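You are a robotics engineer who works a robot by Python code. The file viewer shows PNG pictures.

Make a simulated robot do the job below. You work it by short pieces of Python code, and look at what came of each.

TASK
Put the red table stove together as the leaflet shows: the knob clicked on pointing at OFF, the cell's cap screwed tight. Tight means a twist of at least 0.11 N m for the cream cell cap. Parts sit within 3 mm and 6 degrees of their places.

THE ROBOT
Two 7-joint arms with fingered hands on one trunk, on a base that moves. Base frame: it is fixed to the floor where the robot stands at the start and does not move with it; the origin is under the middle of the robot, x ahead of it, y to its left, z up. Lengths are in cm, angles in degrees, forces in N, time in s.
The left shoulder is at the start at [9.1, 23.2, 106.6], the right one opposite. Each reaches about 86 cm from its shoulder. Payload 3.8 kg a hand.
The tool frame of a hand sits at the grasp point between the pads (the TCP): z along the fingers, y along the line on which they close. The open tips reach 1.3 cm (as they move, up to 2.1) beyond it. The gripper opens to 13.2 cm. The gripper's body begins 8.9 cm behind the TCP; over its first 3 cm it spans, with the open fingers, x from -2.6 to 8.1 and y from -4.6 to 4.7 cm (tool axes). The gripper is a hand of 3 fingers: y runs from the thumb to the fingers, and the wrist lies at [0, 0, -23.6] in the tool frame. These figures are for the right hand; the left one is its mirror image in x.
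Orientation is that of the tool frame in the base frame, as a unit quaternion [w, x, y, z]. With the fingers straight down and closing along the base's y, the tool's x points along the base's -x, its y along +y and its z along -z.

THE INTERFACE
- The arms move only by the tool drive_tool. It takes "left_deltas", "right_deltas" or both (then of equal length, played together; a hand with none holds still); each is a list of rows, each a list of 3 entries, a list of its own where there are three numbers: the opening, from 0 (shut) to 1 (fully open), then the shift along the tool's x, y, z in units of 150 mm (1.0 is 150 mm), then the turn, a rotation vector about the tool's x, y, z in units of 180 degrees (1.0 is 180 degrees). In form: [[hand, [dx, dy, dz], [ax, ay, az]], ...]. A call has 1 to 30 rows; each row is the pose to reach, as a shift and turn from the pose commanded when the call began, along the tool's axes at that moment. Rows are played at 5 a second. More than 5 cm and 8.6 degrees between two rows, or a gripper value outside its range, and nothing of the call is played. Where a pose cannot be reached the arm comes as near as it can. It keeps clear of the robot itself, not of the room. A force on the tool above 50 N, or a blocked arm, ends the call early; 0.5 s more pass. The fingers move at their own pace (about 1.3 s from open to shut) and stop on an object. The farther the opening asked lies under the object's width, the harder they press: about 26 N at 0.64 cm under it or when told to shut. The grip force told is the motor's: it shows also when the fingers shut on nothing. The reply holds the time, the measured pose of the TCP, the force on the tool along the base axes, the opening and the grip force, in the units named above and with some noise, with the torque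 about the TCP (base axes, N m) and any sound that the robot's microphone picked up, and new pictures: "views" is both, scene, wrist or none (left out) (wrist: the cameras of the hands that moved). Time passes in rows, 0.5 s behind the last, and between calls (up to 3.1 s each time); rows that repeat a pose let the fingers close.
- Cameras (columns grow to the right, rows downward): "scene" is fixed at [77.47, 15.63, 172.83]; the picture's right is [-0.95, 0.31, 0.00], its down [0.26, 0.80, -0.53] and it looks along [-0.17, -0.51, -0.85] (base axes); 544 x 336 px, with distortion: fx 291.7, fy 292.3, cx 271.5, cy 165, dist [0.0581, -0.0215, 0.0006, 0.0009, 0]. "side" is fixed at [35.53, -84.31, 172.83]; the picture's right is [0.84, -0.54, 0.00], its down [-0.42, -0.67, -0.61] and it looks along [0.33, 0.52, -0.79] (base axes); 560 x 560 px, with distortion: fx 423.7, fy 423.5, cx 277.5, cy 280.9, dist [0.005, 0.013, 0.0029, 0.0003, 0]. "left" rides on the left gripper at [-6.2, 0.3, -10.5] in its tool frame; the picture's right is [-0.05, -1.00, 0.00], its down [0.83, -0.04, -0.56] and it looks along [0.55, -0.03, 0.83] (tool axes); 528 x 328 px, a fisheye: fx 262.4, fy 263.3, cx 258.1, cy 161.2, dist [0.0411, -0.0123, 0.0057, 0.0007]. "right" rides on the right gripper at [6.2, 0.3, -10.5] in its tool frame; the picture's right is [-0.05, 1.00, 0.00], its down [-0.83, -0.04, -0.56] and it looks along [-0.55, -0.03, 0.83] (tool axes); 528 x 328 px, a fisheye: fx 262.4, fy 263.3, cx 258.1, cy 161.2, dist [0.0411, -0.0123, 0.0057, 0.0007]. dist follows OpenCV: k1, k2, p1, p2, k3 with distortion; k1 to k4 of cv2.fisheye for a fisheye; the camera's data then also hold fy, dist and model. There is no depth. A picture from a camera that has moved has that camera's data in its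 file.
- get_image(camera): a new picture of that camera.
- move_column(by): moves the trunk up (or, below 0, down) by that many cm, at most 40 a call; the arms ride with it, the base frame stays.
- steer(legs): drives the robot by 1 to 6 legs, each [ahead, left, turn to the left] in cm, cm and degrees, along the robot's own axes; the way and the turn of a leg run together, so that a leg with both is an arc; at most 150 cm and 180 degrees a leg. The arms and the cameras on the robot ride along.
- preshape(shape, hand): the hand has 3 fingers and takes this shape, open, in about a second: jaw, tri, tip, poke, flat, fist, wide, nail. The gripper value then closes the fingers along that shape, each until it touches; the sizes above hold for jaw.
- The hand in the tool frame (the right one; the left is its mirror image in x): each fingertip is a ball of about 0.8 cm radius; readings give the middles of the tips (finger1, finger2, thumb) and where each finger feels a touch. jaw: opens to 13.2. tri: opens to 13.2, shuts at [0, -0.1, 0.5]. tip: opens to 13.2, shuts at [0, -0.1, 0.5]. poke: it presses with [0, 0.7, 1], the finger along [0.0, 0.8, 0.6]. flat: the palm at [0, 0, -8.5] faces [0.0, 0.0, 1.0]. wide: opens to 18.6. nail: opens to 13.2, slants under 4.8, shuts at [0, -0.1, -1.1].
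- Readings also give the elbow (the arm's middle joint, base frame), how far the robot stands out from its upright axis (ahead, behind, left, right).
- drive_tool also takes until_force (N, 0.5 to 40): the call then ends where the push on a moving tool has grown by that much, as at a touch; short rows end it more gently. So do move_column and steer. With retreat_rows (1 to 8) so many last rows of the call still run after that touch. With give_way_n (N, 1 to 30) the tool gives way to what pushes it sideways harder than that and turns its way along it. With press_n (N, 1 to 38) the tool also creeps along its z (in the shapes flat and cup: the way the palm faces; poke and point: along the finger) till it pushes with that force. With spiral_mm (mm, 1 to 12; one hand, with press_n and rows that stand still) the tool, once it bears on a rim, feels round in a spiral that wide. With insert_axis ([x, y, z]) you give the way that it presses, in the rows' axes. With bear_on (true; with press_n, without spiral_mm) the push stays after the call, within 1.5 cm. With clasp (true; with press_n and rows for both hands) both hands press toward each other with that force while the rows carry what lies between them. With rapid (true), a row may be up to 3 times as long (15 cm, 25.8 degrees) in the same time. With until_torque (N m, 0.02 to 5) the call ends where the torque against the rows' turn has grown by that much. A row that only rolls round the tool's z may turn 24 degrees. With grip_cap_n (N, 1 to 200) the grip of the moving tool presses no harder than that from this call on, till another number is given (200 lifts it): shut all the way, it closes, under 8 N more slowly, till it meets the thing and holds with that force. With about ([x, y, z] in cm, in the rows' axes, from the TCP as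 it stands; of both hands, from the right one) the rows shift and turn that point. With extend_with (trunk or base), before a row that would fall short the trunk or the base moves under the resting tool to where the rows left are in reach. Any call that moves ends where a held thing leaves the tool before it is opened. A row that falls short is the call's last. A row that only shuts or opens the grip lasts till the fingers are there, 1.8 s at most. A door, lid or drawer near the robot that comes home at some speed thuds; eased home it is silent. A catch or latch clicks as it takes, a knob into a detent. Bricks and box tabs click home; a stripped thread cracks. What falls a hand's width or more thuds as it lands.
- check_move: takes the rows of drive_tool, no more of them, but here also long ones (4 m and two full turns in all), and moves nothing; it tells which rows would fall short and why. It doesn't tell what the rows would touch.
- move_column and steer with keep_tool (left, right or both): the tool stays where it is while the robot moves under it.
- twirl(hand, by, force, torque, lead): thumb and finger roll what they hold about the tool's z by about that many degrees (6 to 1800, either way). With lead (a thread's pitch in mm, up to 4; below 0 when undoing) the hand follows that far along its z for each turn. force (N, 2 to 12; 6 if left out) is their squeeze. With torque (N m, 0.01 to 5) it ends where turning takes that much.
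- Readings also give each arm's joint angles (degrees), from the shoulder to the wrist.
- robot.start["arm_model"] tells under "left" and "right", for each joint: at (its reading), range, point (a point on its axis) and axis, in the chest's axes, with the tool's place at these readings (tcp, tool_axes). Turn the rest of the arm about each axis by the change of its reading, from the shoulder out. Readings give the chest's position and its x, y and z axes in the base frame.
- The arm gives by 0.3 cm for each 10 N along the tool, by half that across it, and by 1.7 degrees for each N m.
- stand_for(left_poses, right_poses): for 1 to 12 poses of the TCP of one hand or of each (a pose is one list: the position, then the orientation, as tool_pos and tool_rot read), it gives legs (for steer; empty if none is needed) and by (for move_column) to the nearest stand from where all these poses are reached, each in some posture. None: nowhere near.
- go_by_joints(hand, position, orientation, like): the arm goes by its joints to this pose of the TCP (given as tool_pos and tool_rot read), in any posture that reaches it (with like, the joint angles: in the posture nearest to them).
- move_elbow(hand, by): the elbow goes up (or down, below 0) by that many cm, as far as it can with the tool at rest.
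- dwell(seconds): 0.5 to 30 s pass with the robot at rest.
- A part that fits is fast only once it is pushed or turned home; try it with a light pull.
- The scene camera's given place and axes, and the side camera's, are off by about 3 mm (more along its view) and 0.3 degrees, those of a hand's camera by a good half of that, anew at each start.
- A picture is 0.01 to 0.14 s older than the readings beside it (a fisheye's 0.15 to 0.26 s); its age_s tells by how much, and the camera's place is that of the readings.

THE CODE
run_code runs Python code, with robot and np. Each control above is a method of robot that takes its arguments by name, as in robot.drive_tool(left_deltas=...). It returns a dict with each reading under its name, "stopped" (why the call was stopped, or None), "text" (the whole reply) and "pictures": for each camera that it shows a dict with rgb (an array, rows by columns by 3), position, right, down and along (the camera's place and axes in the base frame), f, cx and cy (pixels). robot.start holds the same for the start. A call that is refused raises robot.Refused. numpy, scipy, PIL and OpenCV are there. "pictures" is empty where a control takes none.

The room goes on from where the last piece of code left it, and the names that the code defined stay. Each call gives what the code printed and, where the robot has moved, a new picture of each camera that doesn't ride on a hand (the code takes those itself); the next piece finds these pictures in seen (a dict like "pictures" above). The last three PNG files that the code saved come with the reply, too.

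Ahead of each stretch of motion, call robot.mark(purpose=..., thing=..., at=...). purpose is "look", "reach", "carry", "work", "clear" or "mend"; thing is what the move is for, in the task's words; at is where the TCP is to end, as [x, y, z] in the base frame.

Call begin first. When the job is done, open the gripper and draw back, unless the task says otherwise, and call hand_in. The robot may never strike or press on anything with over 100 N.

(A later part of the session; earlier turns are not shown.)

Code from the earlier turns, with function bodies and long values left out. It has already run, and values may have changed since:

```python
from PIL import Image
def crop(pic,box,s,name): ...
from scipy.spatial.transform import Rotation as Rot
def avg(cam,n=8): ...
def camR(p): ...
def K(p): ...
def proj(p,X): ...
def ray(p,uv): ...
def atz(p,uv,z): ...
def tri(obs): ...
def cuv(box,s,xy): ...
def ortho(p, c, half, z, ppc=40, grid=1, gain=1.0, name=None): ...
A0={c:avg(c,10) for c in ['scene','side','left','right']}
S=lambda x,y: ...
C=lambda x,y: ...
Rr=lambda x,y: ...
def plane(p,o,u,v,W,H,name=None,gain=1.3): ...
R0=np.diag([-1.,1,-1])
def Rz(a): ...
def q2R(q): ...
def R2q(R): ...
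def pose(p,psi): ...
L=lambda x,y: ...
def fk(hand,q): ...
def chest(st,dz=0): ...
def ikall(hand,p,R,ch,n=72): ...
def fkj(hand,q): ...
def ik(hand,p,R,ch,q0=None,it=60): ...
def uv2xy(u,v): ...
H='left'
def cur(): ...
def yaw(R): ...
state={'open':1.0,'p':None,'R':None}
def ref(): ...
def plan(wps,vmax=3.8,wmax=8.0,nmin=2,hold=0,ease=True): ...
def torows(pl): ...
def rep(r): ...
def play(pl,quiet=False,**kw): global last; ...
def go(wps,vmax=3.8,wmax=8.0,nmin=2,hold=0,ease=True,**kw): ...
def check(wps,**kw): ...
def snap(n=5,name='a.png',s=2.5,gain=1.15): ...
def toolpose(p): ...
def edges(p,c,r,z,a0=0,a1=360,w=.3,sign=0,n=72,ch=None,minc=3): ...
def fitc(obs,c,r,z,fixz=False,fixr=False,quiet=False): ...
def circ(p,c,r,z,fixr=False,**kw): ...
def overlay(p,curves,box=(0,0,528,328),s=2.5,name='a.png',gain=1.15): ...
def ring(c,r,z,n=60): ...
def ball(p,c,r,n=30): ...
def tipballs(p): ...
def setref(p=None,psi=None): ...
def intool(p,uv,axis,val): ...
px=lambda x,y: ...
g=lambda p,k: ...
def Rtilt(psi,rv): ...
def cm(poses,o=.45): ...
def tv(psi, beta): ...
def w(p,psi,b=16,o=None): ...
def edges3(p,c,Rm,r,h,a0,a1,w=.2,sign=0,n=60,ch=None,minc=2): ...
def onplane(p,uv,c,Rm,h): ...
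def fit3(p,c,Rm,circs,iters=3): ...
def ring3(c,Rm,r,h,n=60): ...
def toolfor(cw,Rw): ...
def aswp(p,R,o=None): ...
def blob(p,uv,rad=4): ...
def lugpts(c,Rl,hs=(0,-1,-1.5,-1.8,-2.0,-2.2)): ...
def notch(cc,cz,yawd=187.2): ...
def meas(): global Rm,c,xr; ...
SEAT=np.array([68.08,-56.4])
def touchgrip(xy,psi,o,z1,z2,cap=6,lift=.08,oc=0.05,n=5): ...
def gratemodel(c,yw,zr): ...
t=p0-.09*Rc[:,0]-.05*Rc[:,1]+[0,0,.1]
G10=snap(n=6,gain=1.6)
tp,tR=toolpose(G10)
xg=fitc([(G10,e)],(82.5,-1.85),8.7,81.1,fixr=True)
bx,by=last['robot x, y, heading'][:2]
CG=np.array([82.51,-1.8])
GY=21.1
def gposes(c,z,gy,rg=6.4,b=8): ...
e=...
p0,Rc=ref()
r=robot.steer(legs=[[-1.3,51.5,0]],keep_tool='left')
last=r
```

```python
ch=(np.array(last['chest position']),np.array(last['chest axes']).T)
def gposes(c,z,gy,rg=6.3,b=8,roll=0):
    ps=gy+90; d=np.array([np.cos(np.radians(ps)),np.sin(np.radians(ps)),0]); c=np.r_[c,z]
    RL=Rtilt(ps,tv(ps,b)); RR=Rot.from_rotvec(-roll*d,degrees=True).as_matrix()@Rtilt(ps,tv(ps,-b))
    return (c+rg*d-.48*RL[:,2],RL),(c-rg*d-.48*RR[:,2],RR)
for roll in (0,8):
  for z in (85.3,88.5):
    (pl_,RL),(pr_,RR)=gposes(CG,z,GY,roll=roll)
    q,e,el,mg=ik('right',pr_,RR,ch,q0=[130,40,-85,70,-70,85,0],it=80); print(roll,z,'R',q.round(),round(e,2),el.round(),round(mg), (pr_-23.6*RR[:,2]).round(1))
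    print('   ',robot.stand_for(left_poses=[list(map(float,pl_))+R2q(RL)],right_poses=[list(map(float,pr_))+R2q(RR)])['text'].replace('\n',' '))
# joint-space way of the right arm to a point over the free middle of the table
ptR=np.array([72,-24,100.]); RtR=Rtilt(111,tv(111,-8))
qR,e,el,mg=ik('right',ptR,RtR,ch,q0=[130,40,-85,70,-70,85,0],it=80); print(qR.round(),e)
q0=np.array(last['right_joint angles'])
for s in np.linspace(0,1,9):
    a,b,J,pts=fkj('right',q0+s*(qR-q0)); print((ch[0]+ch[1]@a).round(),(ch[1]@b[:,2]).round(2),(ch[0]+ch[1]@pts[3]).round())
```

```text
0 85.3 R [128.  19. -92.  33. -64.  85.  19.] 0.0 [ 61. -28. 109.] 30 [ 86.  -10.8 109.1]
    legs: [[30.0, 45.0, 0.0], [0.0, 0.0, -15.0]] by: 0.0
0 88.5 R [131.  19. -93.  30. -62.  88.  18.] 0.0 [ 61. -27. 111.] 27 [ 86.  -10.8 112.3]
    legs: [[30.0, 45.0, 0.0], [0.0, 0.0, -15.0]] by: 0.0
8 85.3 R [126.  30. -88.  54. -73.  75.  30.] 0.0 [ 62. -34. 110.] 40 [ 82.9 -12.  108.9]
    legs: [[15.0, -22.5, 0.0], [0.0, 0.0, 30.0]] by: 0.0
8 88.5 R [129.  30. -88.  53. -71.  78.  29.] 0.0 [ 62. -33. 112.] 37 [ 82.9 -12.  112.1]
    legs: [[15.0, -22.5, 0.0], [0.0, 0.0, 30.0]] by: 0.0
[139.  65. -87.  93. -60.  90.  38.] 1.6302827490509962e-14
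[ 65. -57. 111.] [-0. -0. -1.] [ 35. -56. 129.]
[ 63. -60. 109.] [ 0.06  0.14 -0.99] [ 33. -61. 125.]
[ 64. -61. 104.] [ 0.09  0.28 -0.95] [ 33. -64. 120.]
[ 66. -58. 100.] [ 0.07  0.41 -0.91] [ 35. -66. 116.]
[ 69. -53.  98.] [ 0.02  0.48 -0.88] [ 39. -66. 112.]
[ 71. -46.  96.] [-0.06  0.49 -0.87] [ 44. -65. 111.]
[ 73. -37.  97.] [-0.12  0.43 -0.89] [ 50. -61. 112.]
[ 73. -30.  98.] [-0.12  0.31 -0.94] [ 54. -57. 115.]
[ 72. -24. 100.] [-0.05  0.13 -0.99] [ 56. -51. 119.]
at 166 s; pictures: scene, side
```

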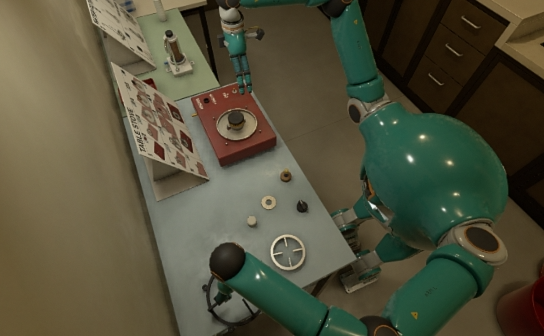

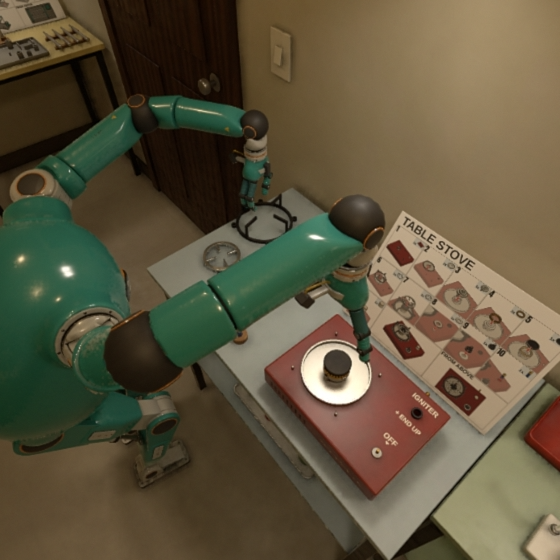

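```python
ptR=np.array([71,-27,107.]); RtR=Rtilt(105,tv(105,-8))
qR,e,el,mg=ik('right',ptR,RtR,ch,q0=[130,40,-85,70,-70,85,0],it=80); print(qR.round(),e,mg)
print(min((ch[0]+ch[1]@fkj('right',q0+s*(qR-q0))[0])[2] for s in np.linspace(0,1,21)))
robot.mark(purpose='mend',thing='pan support',at=[84.8,-7.7,85.8])
r=robot.go_by_joints(hand='right',position=list(map(float,ptR)),orientation=R2q(RtR),like=[float(v) for v in qR]); last=r; print(r['text'])
```

```text
[146.  68. -87.  89. -55.  98.  41.] 3.570267798587535e-14 16.890853006415938
100.54303501279749
time_s: 170.0
left_tool_pos: [81.12, -1.25, 90.14]
left_tool_rot: [-0.002, 0.847, -0.531, 0.001]
left_contact_force: [0.1, 0.3, 0.3]
left_wrist_torque: [0.03, -0.02, 0.03]
left_width: 5.64
left_finger_force: 0.0
left_shape: wide
left_fingertips: [[-1.16, 3.56, 0.56], [1.17, 3.61, 0.45], [0.09, -3.71, 0.39]]
left_joint angles: [126.5, 49.2, -83.4, 73.5, -76.9, 90.8, 76.8]
left_elbow: [60.42, 19.91, 112.66]
right_tool_pos: [71.02, -27.0, 107.05]
right_tool_rot: [-0.04, 0.79, -0.609, -0.055]
right_contact_force: [-0.3, -0.3, -0.3]
right_wrist_torque: [-0.03, 0.0, 0.03]
right_width: 13.2
right_finger_force: 0.0
right_shape: jaw
right_fingertips: [[1.18, 7.35, 0.44], [-1.23, 7.3, 0.46], [0.02, -7.47, 0.4]]
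right_joint angles: [144.4, 68.1, -83.0, 88.9, -56.5, 99.9, 42.4]
right_elbow: [53.72, -52.22, 121.35]
trunk travel left (down, up): [-35.0, 13.2]
robot x, y, heading: [20.76, -12.84, 0.8]
stands out: [67.5, 28.0, 39.3, 46.8]
chest position: [25.57, -12.64, 104.77]
chest axes: [[0.8727, 0.0116, -0.4882], [-0.0133, 0.9999, -0.0001], [0.4882, 0.0066, 0.8727]]
stops so far: 1
at 170 s; pictures: scene, side
```

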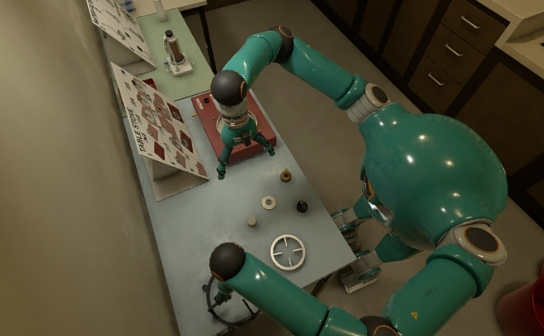

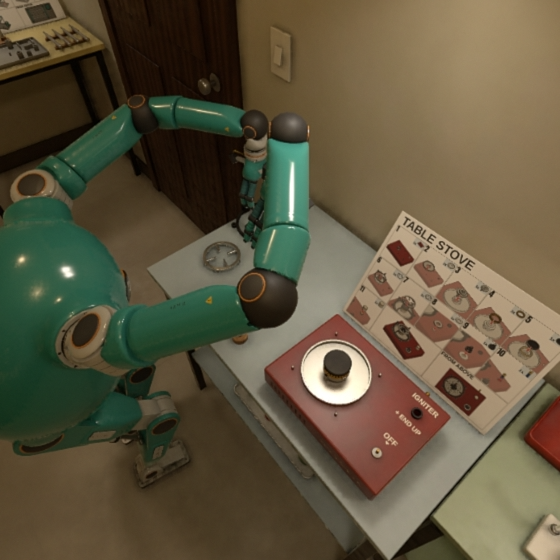

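```python
pl=avg('left',6); pr=avg('right',6); psd=avg('side',4)
overlay(pl,gratemodel(CG,GY,81.1),name='a.png')
overlay(pr,gratemodel(CG,GY,81.1),name='b.png')
Image.fromarray(psd['rgb']).resize((1120,1120),Image.LANCZOS).save('c.png')
print(CG,GY)
```

```text
[82.51 -1.8 ] 21.1
at 170 s; pictures: a.png, b.png, c.png
```

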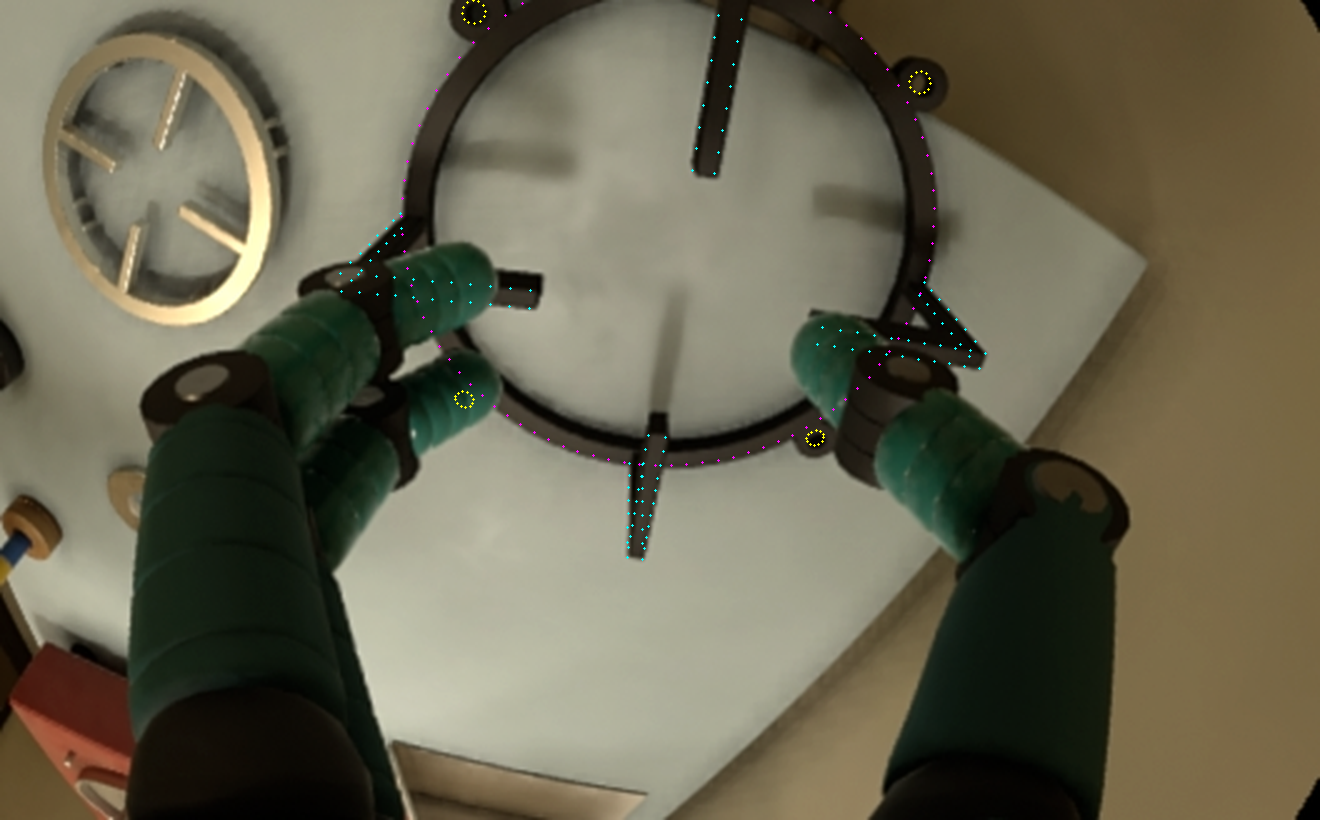

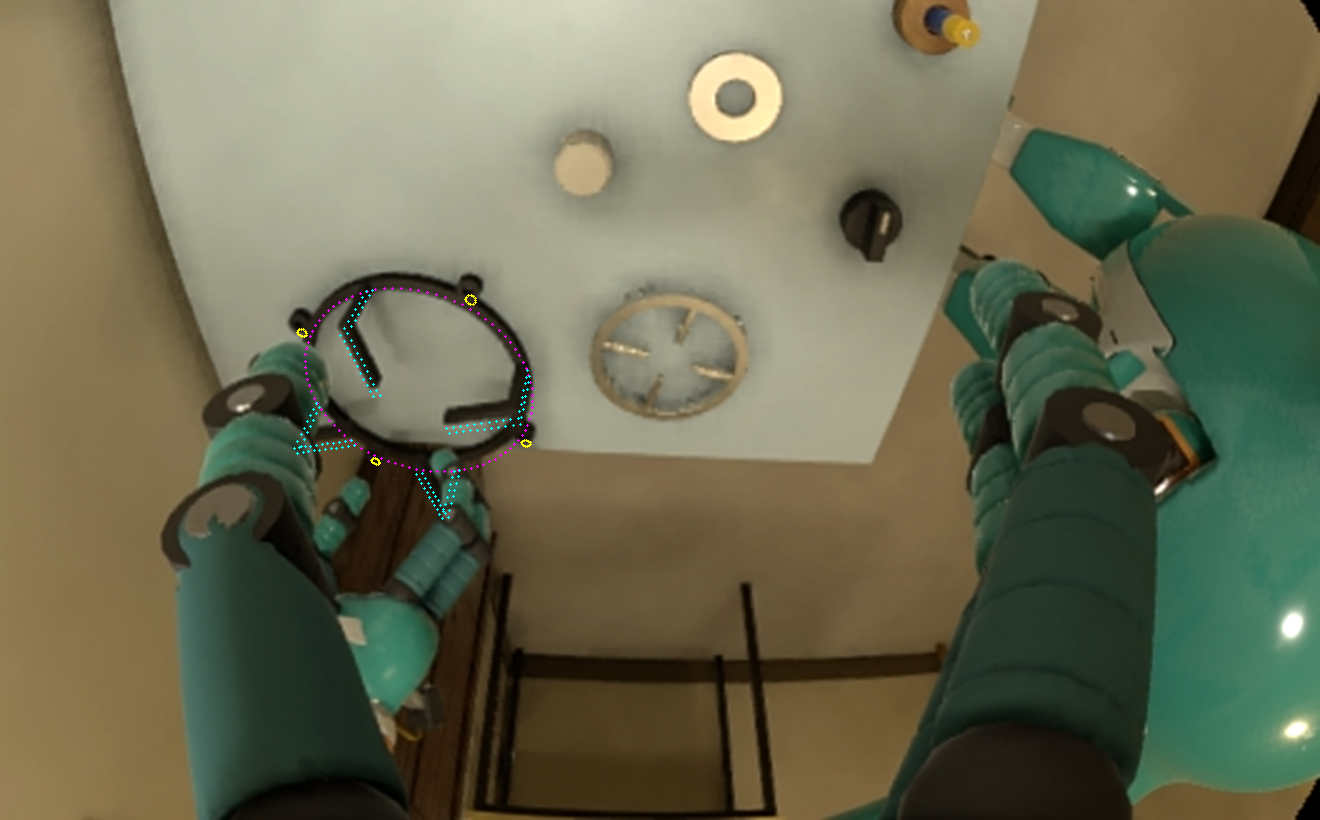

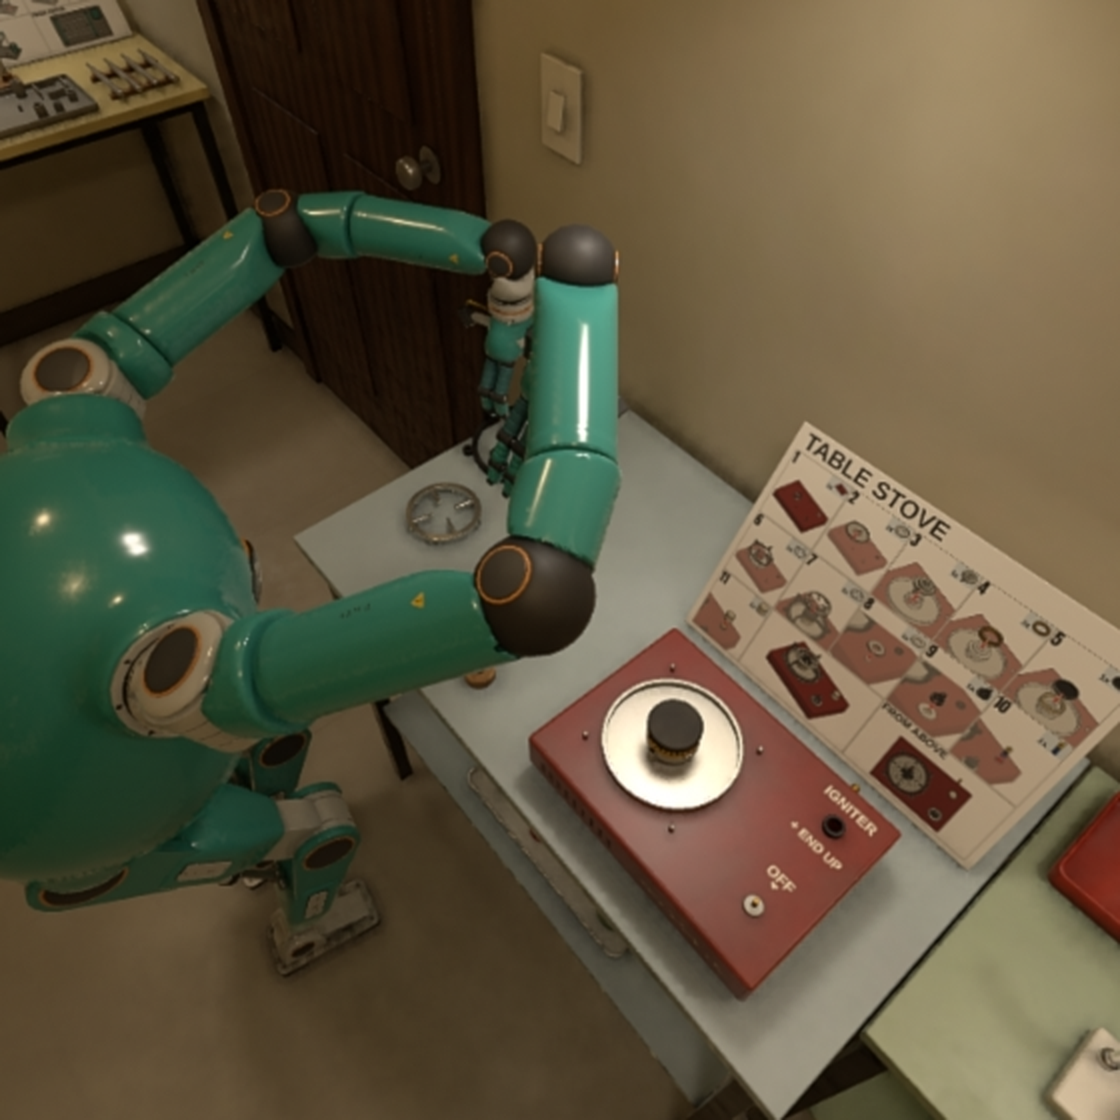

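```python
ST={'left':state,'right':{'p':None,'R':None,'open':1.0}}
def use(h):
    global H,state
    H=h; state=ST[h]
for h in ('right','left'):
    use(h); p_,R_=cur(); state['p']=p_; state['R']=R_
def hcur(h): return np.array(last[h+'_tool_pos']),q2R(last[h+'_tool_rot'])
def plan2(wl,wr,vmax=3.8,wmax=8.0,hold=0,nmin=2):
    out={}
    n=nmin
    for h,w in(('left',wl),('right',wr)):
        use(h); n=max(n,len(plan(w,vmax,wmax)))
    for h,w in(('left',wl),('right',wr)):
        use(h); out[h]=plan(w,vmax,wmax,nmin=n,hold=hold)
    use('left'); return out
def rows2(P):
    d={}
    for h in P:
        use(h); d[h+'_deltas']=torows(P[h])
    use('left'); return d
def rep2(r):
    for h in('left','right'):
        p,R=hcur(h); t=Rot.from_matrix(R@(Rz(yaw(R))@R0).T).as_rotvec(degrees=True)
        print(h,'t',r['time_s'],'pos',p,'psi %.1f'%yaw(R),'tilt',t[:2].round(1),'F',r[h+'_contact_force'],'T',r[h+'_wrist_torque'],'w',r[h+'_width'],'grip',r[h+'_finger_force'])
        print('   tips',r[h+'_fingertips'],'q',r[h+'_joint angles'])
    print('stopped',r['stopped'],'base',r['robot x, y, heading'],'chest',r['chest position'])
    known=('time_s','left_tool','left_contact_force','left_wrist_torque','left_width','left_finger_force','left_shape','left_fingertips','left_joint','left_elbow','right_tool','right_contact_force','right_wrist_torque','right_width','right_finger_force','right_shape','right_fingertips','right_joint','right_elbow','trunk travel','robot x','stands out','chest ')
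    for l in r['text'].split('\n'):
        if not l.startswith(known): print('   |',l)
def play2(P,**kw):
    global last
    assert len(P['left'])<=30
    r=robot.drive_tool(**rows2(P),**kw); last=r
    for h in P:
        s=ST[h]; s['open']=P[h][-1][2]
        if r['stopped'] or any(k in kw for k in('press_n','give_way_n','spiral_mm')): s['p']=None
        else: s['p'],s['R']=P[h][-1][0],P[h][-1][1]
    rep2(r); return r
for roll in (0,8):
  for z in (88.3,85.35):
    (pL,RL),(pR,RR)=gposes(CG,z,GY,roll=roll)
    P=plan2([aswp(pL,RL,.2)],[aswp(pR+[-1,-3,4],RR,.4),aswp(pR,RR,.28)])
    print(roll,z,len(P['left']),pL.round(2),pR.round(2)); print(robot.check_move(**rows2(P))['text'])
overlay(pr,[ball(pr,hcur('left')[0]+hcur('left')[1]@np.array(t),.8) for t in last['left_fingertips']],box=(80,140,240,260),s=6,name='a.png')
```

```text
0 88.3 11 [80.22  4.14 88.78] [84.8  -7.74 88.78]
every row is in reach
left fingertips at the last pose, as now bent (base frame): [[76.6, 3.8, 88.2], [77.4, 1.6, 88.5], [83.8, 5.4, 88.4]]
right fingertips at the last pose, as now bent (base frame): [[78.3, -11.3, 88.1], [77.4, -9.1, 88.5], [91.7, -4.8, 88.5]]
0 85.35 11 [80.22  4.14 85.83] [84.8  -7.74 85.83]
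every row is in reach
left fingertips at the last pose, as now bent (base frame): [[76.6, 3.8, 85.2], [77.4, 1.6, 85.5], [83.8, 5.4, 85.5]]
right fingertips at the last pose, as now bent (base frame): [[78.3, -11.3, 85.2], [77.4, -9.1, 85.5], [91.7, -4.8, 85.5]]
8 88.3 11 [80.22  4.14 88.78] [84.74 -7.76 88.77]
every row is in reach
left fingertips at the last pose, as now bent (base frame): [[76.6, 3.8, 88.2], [77.4, 1.6, 88.5], [83.8, 5.4, 88.4]]
right fingertips at the last pose, as now bent (base frame): [[78.4, -11.3, 87.1], [77.5, -9.1, 87.5], [91.6, -4.8, 89.5]]
8 85.35 11 [80.22  4.14 85.83] [84.74 -7.76 85.82]
every row is in reach
left fingertips at the last pose, as now bent (base frame): [[76.6, 3.8, 85.2], [77.4, 1.6, 85.5], [83.8, 5.4, 85.5]]
right fingertips at the last pose, as now bent (base frame): [[78.4, -11.3, 84.2], [77.5, -9.1, 84.5], [91.6, -4.8, 86.6]]
at 170 s; pictures: scene, side, a.png
```

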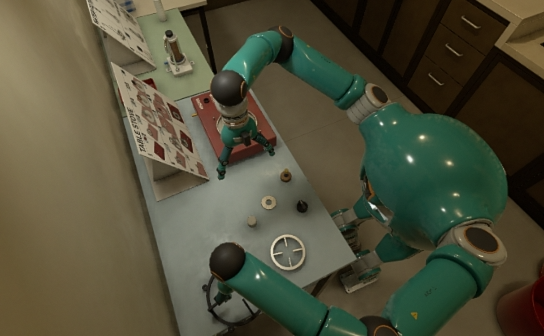

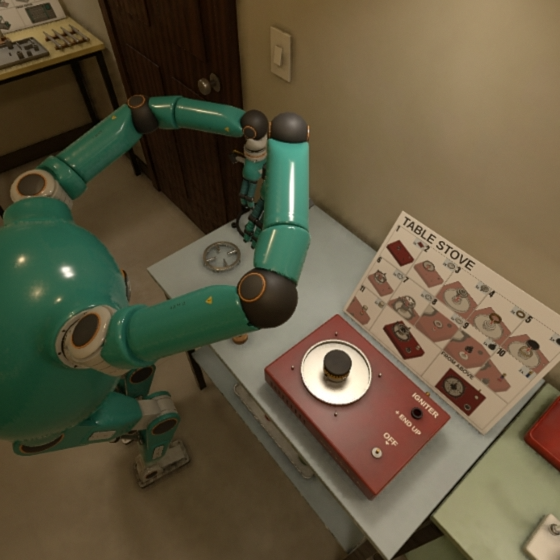

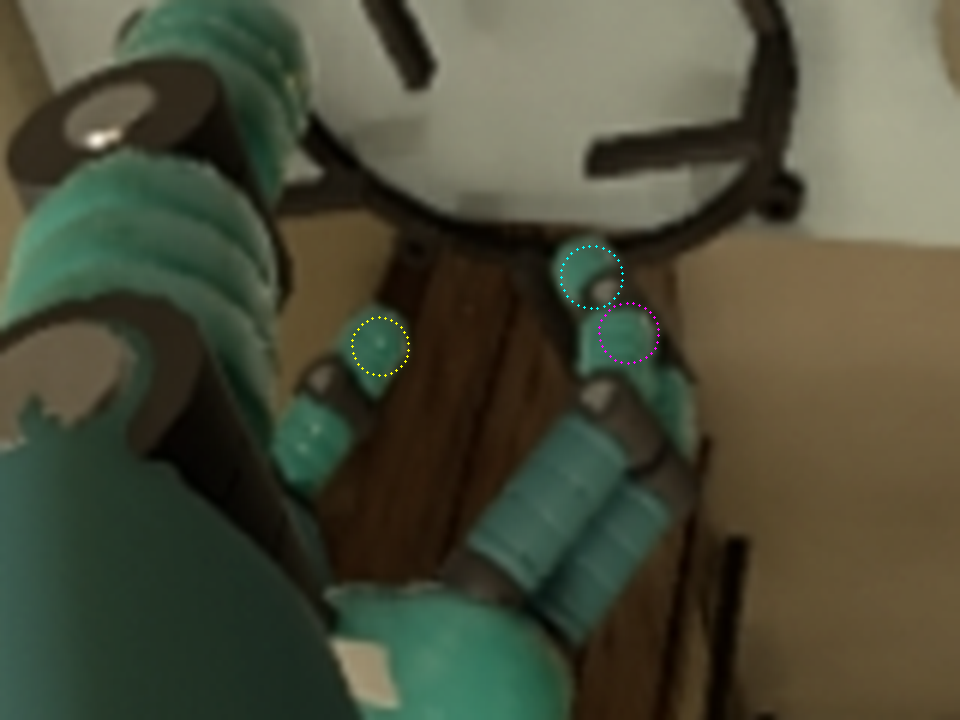

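```python
for nm,p in(('l',pl),('r',pr)): print(nm,p['position'],p.get('age_s'))
crop(np.clip(pr['rgb']*1.5,0,255).astype(np.uint8),(100,100,310,200),6,'a.png')
crop(np.clip(pl['rgb']*1.5,0,255).astype(np.uint8),(0,0,420,240),3,'b.png')
a=ortho(pl,(74,-5),(20,14),81.1,ppc=22,grid=2,gain=1.3); b=ortho(pr,(74,-5),(20,14),81.1,ppc=22,grid=2,gain=1.3)
Image.fromarray(np.hstack([a,b])).save('c.png')
```

```text
l [ 78.28   4.13 100.74] 0.225
r [ 72.64 -34.48 116.58] 0.161
at 170 s; pictures: a.png, b.png, c.png
```

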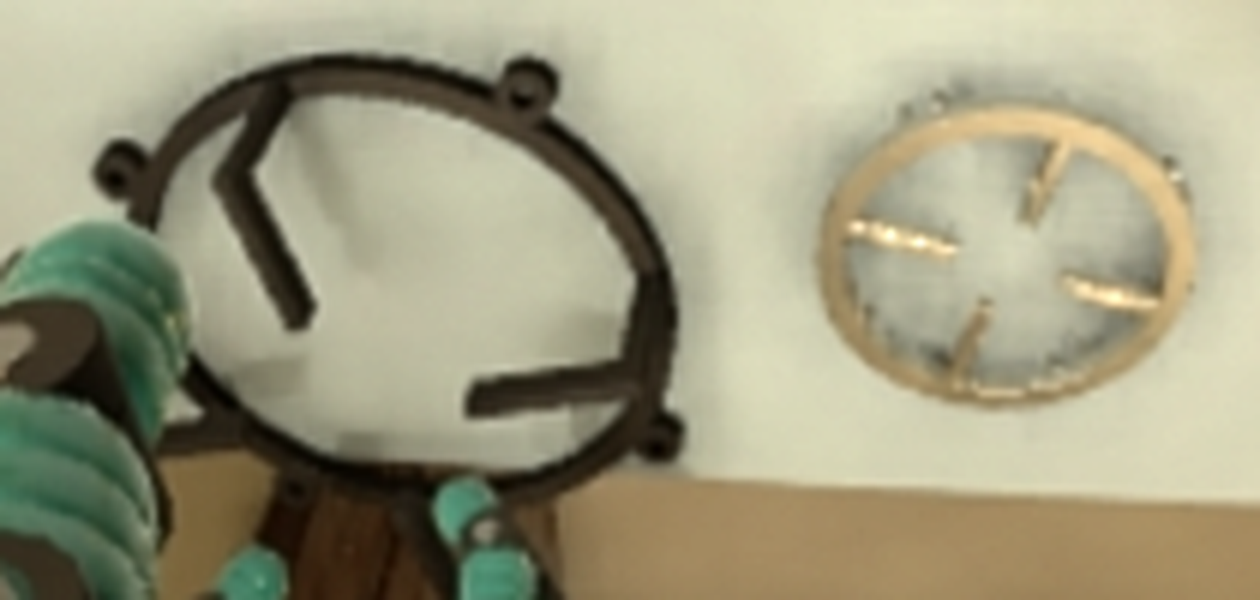

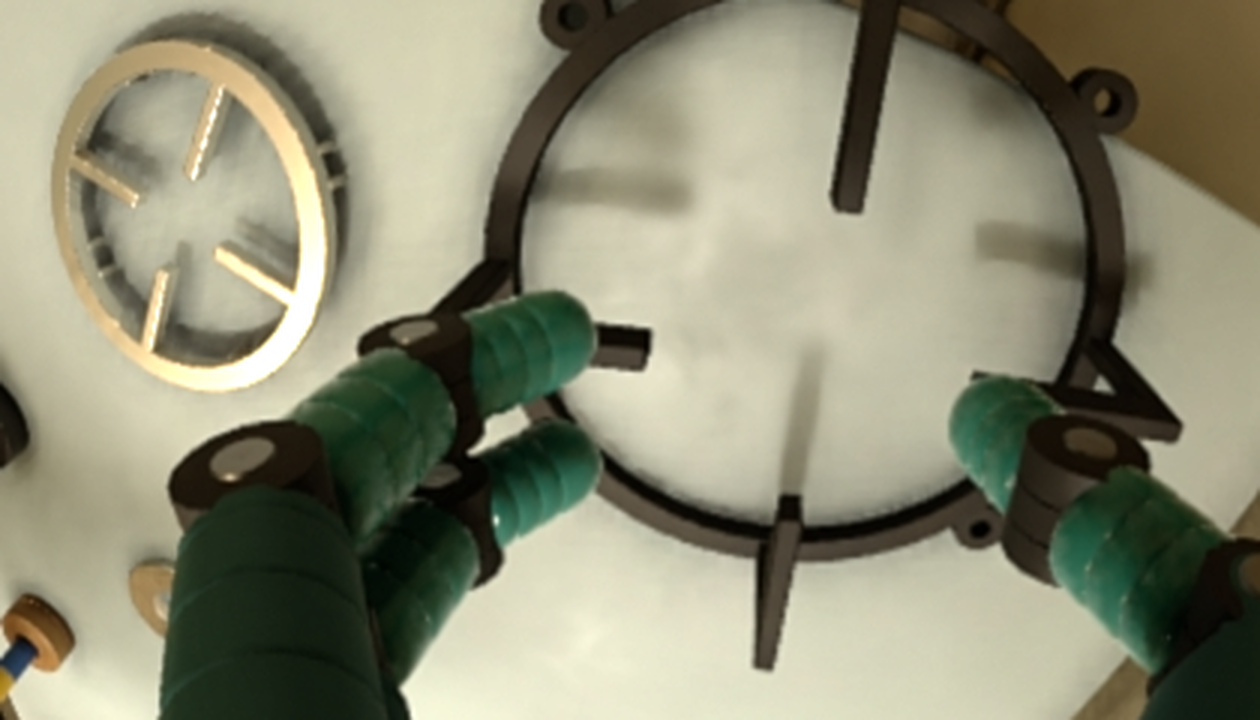

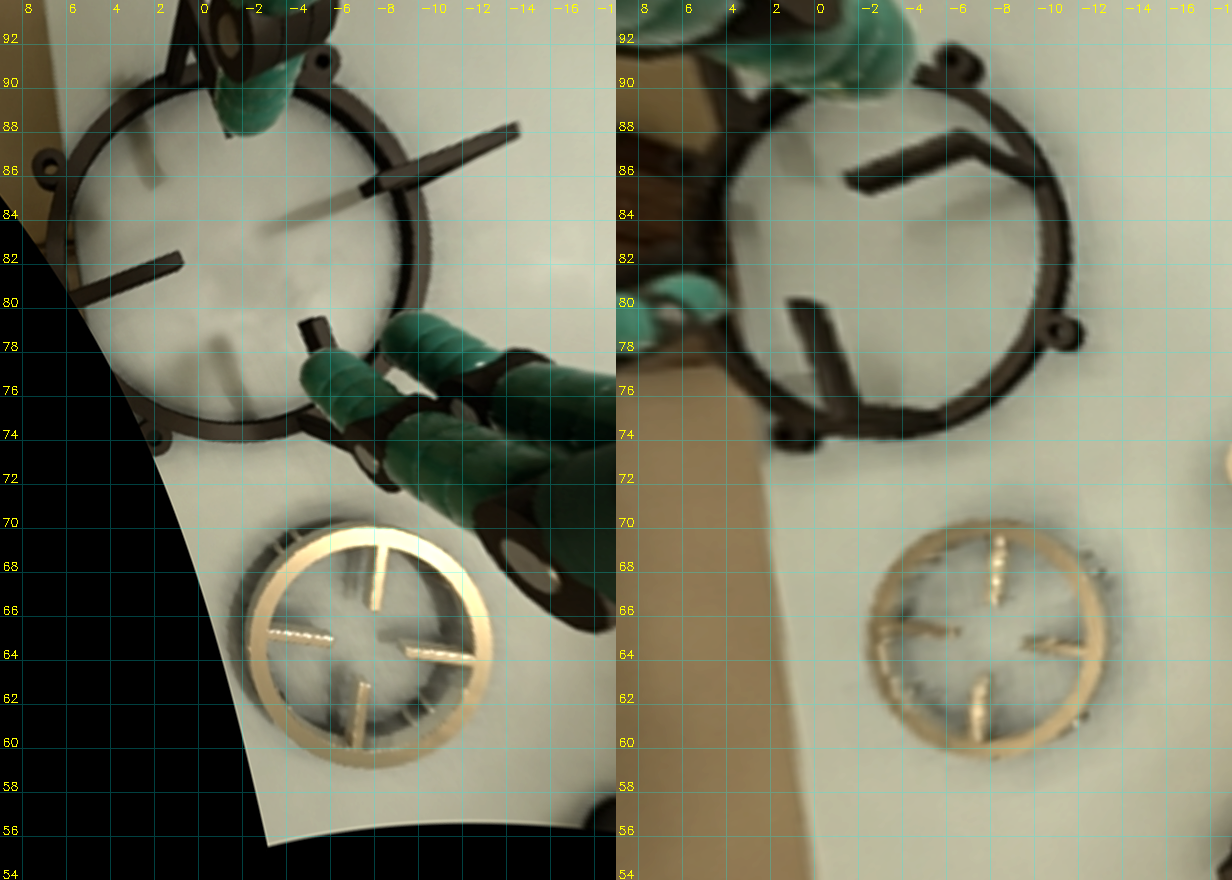

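```python
(pL,RL),(pR,RR)=gposes(CG,88.3,GY,roll=4)
P=plan2([aswp(pL+[.4,-2,1.0],RL,.22),aswp(pL,RL,.18)],[aswp(pR+[-1.5,-3,4],RR,.4),aswp(pR,RR,.25)],hold=2)
robot.mark(purpose='reach',thing='pan support',at=[float(v) for v in pL-[0,0,3]])
r=play2(P,grip_cap_n=7)
pl=avg('left',6); pr=avg('right',6)
overlay(pl,gratemodel(CG,GY,81.1),name='a.png',gain=1.4)
overlay(pr,gratemodel(CG,GY,81.1),name='b.png',gain=1.4);
```

```text
left t 172.9 pos [80.4   4.08 88.7 ] psi 111.4 tilt [-7.2 -2.9] F [1.0, -0.7, 0.2] T [0.01, -0.03, -0.01] w 3.42 grip 0.0
   tips [[-1.21, 2.43, 0.51], [1.22, 2.55, 0.59], [-0.02, -2.49, 0.39]] q [120.4, 62.5, -79.9, 84.6, -76.6, 83.3, 69.4]
right t 172.9 pos [84.79 -7.61 88.81] psi 111.5 tilt [ 9.2 -1.1] F [0.5, 0.8, 0.5] T [-0.02, -0.01, -0.01] w 3.3 grip 0.1
   tips [[1.23, 2.27, 0.46], [-1.21, 2.31, 0.48], [0.0, -2.45, 0.46]] q [129.3, 26.2, -87.6, 45.8, -68.9, 82.3, 25.7]
stopped None base [20.76, -12.84, 0.8] chest [25.61, -12.74, 104.83]
   | left_mean force: [0.04, 0.28, -0.15]
   | right_mean force: [-0.39, -0.14, 0.06]
   | left joints allow a turn about the tool's z of: [240.0, -100.0]
   | right joints allow a turn about the tool's z of: [150.0, -200.0]
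   | stops so far: 1
at 173 s; pictures: scene, side, a.png, b.png
```

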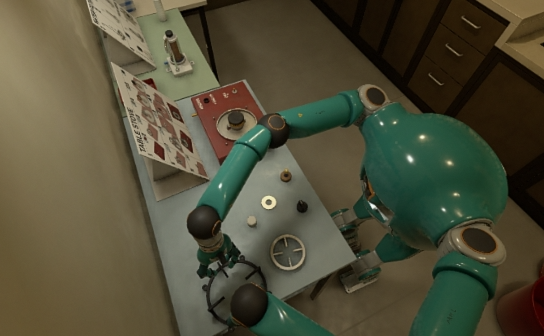

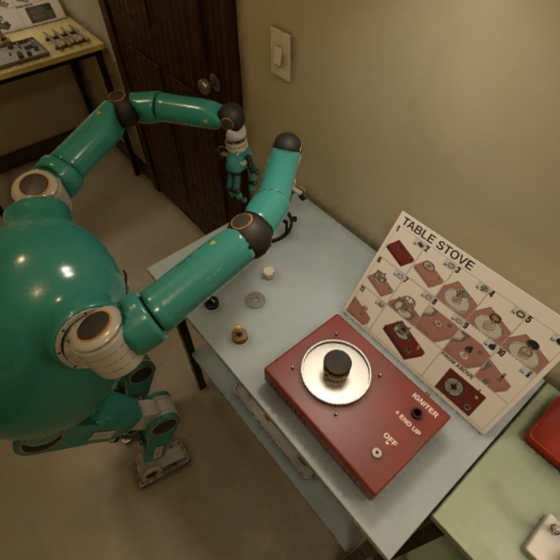

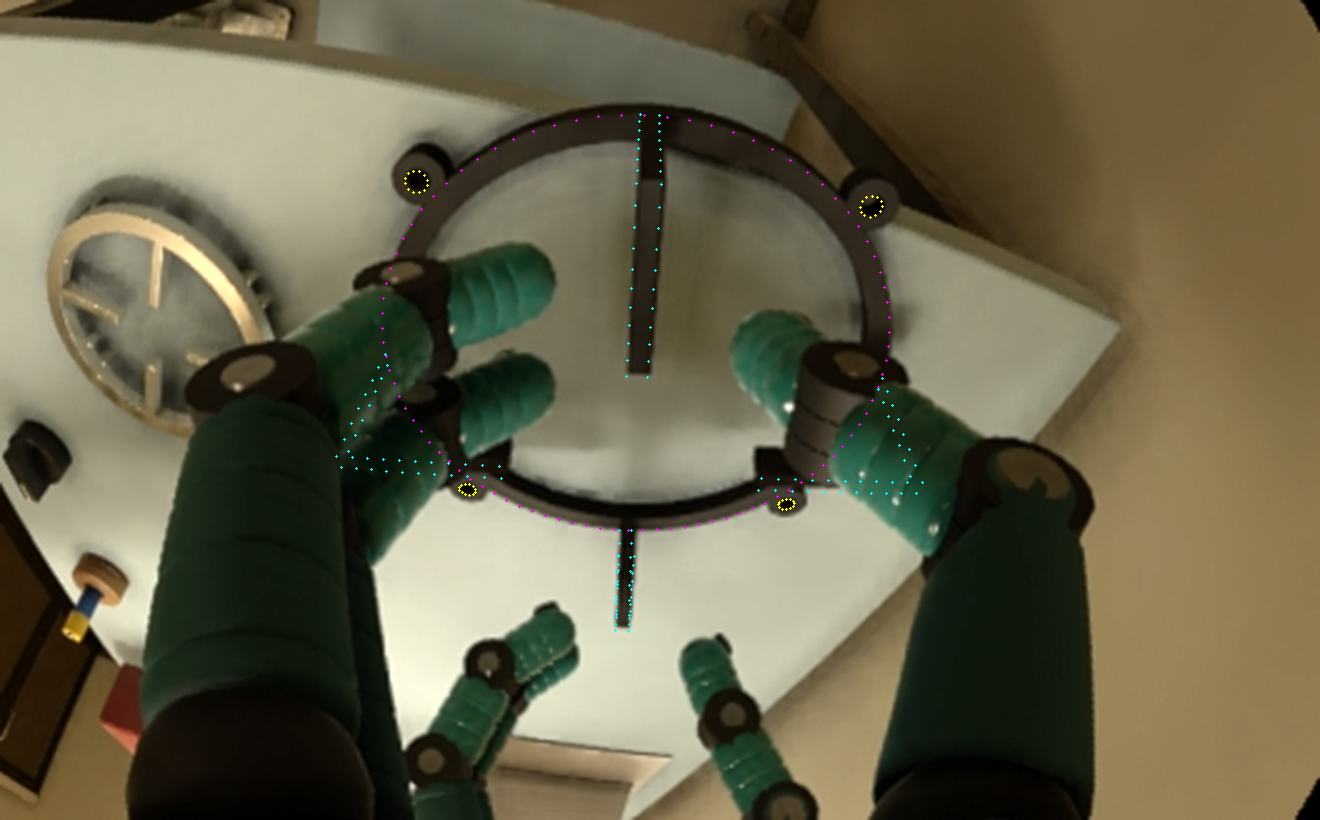

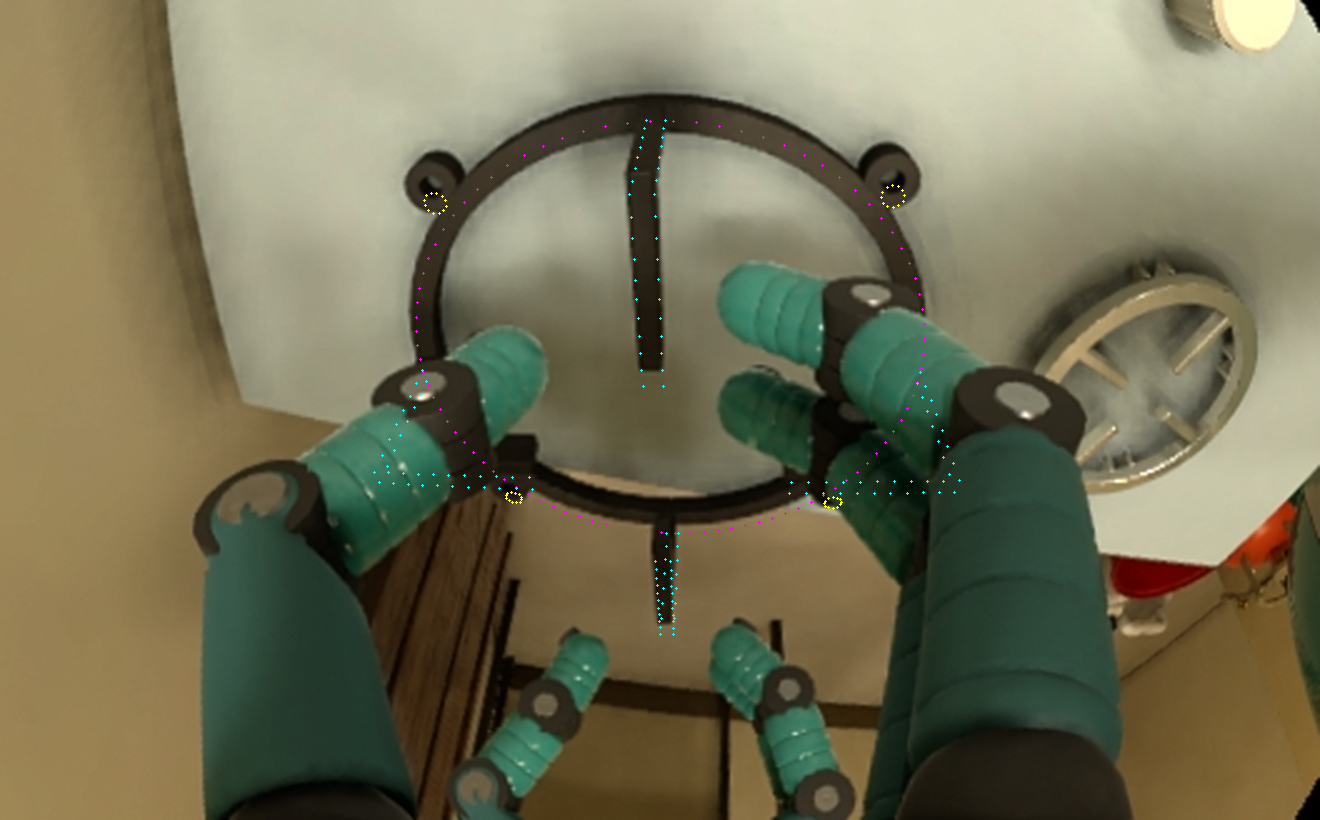

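```python
oL=ST['left']['p']-hcur('left')[0]; oR=ST['right']['p']-hcur('right')[0]
dL=np.array([np.cos(np.radians(GY)),np.sin(np.radians(GY)),0])
oL=dL*(oL@dL); oR=dL*(oR@dL)+dL*0.03
print(oL,oR)
(pL,RL),(pR,RR)=gposes(CG,85.38,GY,roll=4)
pL=pL+oL; pR=pR+oR
P=plan2([aswp(pL,RL,.09)],[aswp(pR,RR,.125)],vmax=1.0,hold=1)
r=play2(P,until_force=4)
if not r['stopped']:
    P={'left':[(pL,RL,0.0)]*4,'right':[(pR,RR,0.0)]*4}
    r=play2(P,grip_cap_n=8)
pl=avg('left',4); pr=avg('right',4)
overlay(pl,gratemodel(CG,GY,81.1),name='a.png',gain=1.4)
overlay(pr,gratemodel(CG,GY,81.1),name='b.png',gain=1.4);
```

```text
[-0.13830968 -0.05336927 -0.        ] [-0.0361145  -0.01393542  0.        ]
left t 174.9 pos [80.13  3.99 85.81] psi 111.4 tilt [-7.2 -2.9] F [0.4, 0.1, 1.1] T [0.0, 0.01, 0.02] w 1.64 grip 0.1
   tips [[-1.21, 1.61, 0.44], [1.22, 1.46, 0.49], [-0.06, -1.71, 0.43]] q [117.6, 62.2, -80.6, 86.1, -78.5, 80.3, 70.1]
right t 174.9 pos [84.7  -7.58 85.87] psi 111.5 tilt [ 9.2 -1.1] F [-0.1, 0.2, 0.2] T [0.0, -0.03, 0.0] w 1.89 grip 2.9
   tips [[1.23, 1.74, 0.5], [-1.26, 1.67, 0.54], [-0.1, -1.71, 0.26]] q [126.9, 26.0, -88.2, 47.0, -70.0, 79.6, 26.1]
stopped None base [20.76, -12.84, 0.8] chest [25.6, -12.74, 104.83]
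   | left joints allow a turn about the tool's z of: [240.0, -100.0]
   | right joints allow a turn about the tool's z of: [150.0, -200.0]
   | stops so far: 1
left t 176.8 pos [80.13  3.99 85.8 ] psi 111.5 tilt [-7.1 -2.7] F [-1.0, 0.1, 0.8] T [0.0, 0.0, 0.05] w 0.36 grip 8.2
   tips [[-1.22, 0.7, 0.52], [1.19, 0.73, 0.47], [0.03, -1.16, 0.4]] q [117.6, 62.2, -80.6, 86.1, -78.5, 80.3, 70.2]
right t 176.8 pos [84.72 -7.58 85.88] psi 111.5 tilt [ 9.2 -1.1] F [0.4, 0.4, 0.2] T [-0.01, 0.03, 0.01] w 0.04 grip 8.2
   tips [[1.16, 0.93, 0.6], [-1.22, 0.92, 0.44], [-0.03, -1.01, 0.37]] q [126.9, 25.9, -88.2, 46.9, -70.0, 79.6, 26.0]
stopped None base [20.76, -12.84, 0.8] chest [25.61, -12.74, 104.83]
   | left_mean force: [-0.29, -0.06, -0.01]
   | left_touch: [[-1.13, 0.08, 0.45], [1.22, 0.08, 0.45], [-0.02, -0.55, 0.38]]
   | right_mean force: [0.54, 0.11, 0.36]
   | right_touch: [[1.19, 0.25, 0.51], [-1.15, 0.35, 0.63], [0.0, -0.27, 0.4]]
   | left joints allow a turn about the tool's z of: [240.0, -100.0]
   | right joints allow a turn about the tool's z of: [150.0, -200.0]
   | stops so far: 1
at 177 s; pictures: scene, side, a.png, b.png
```

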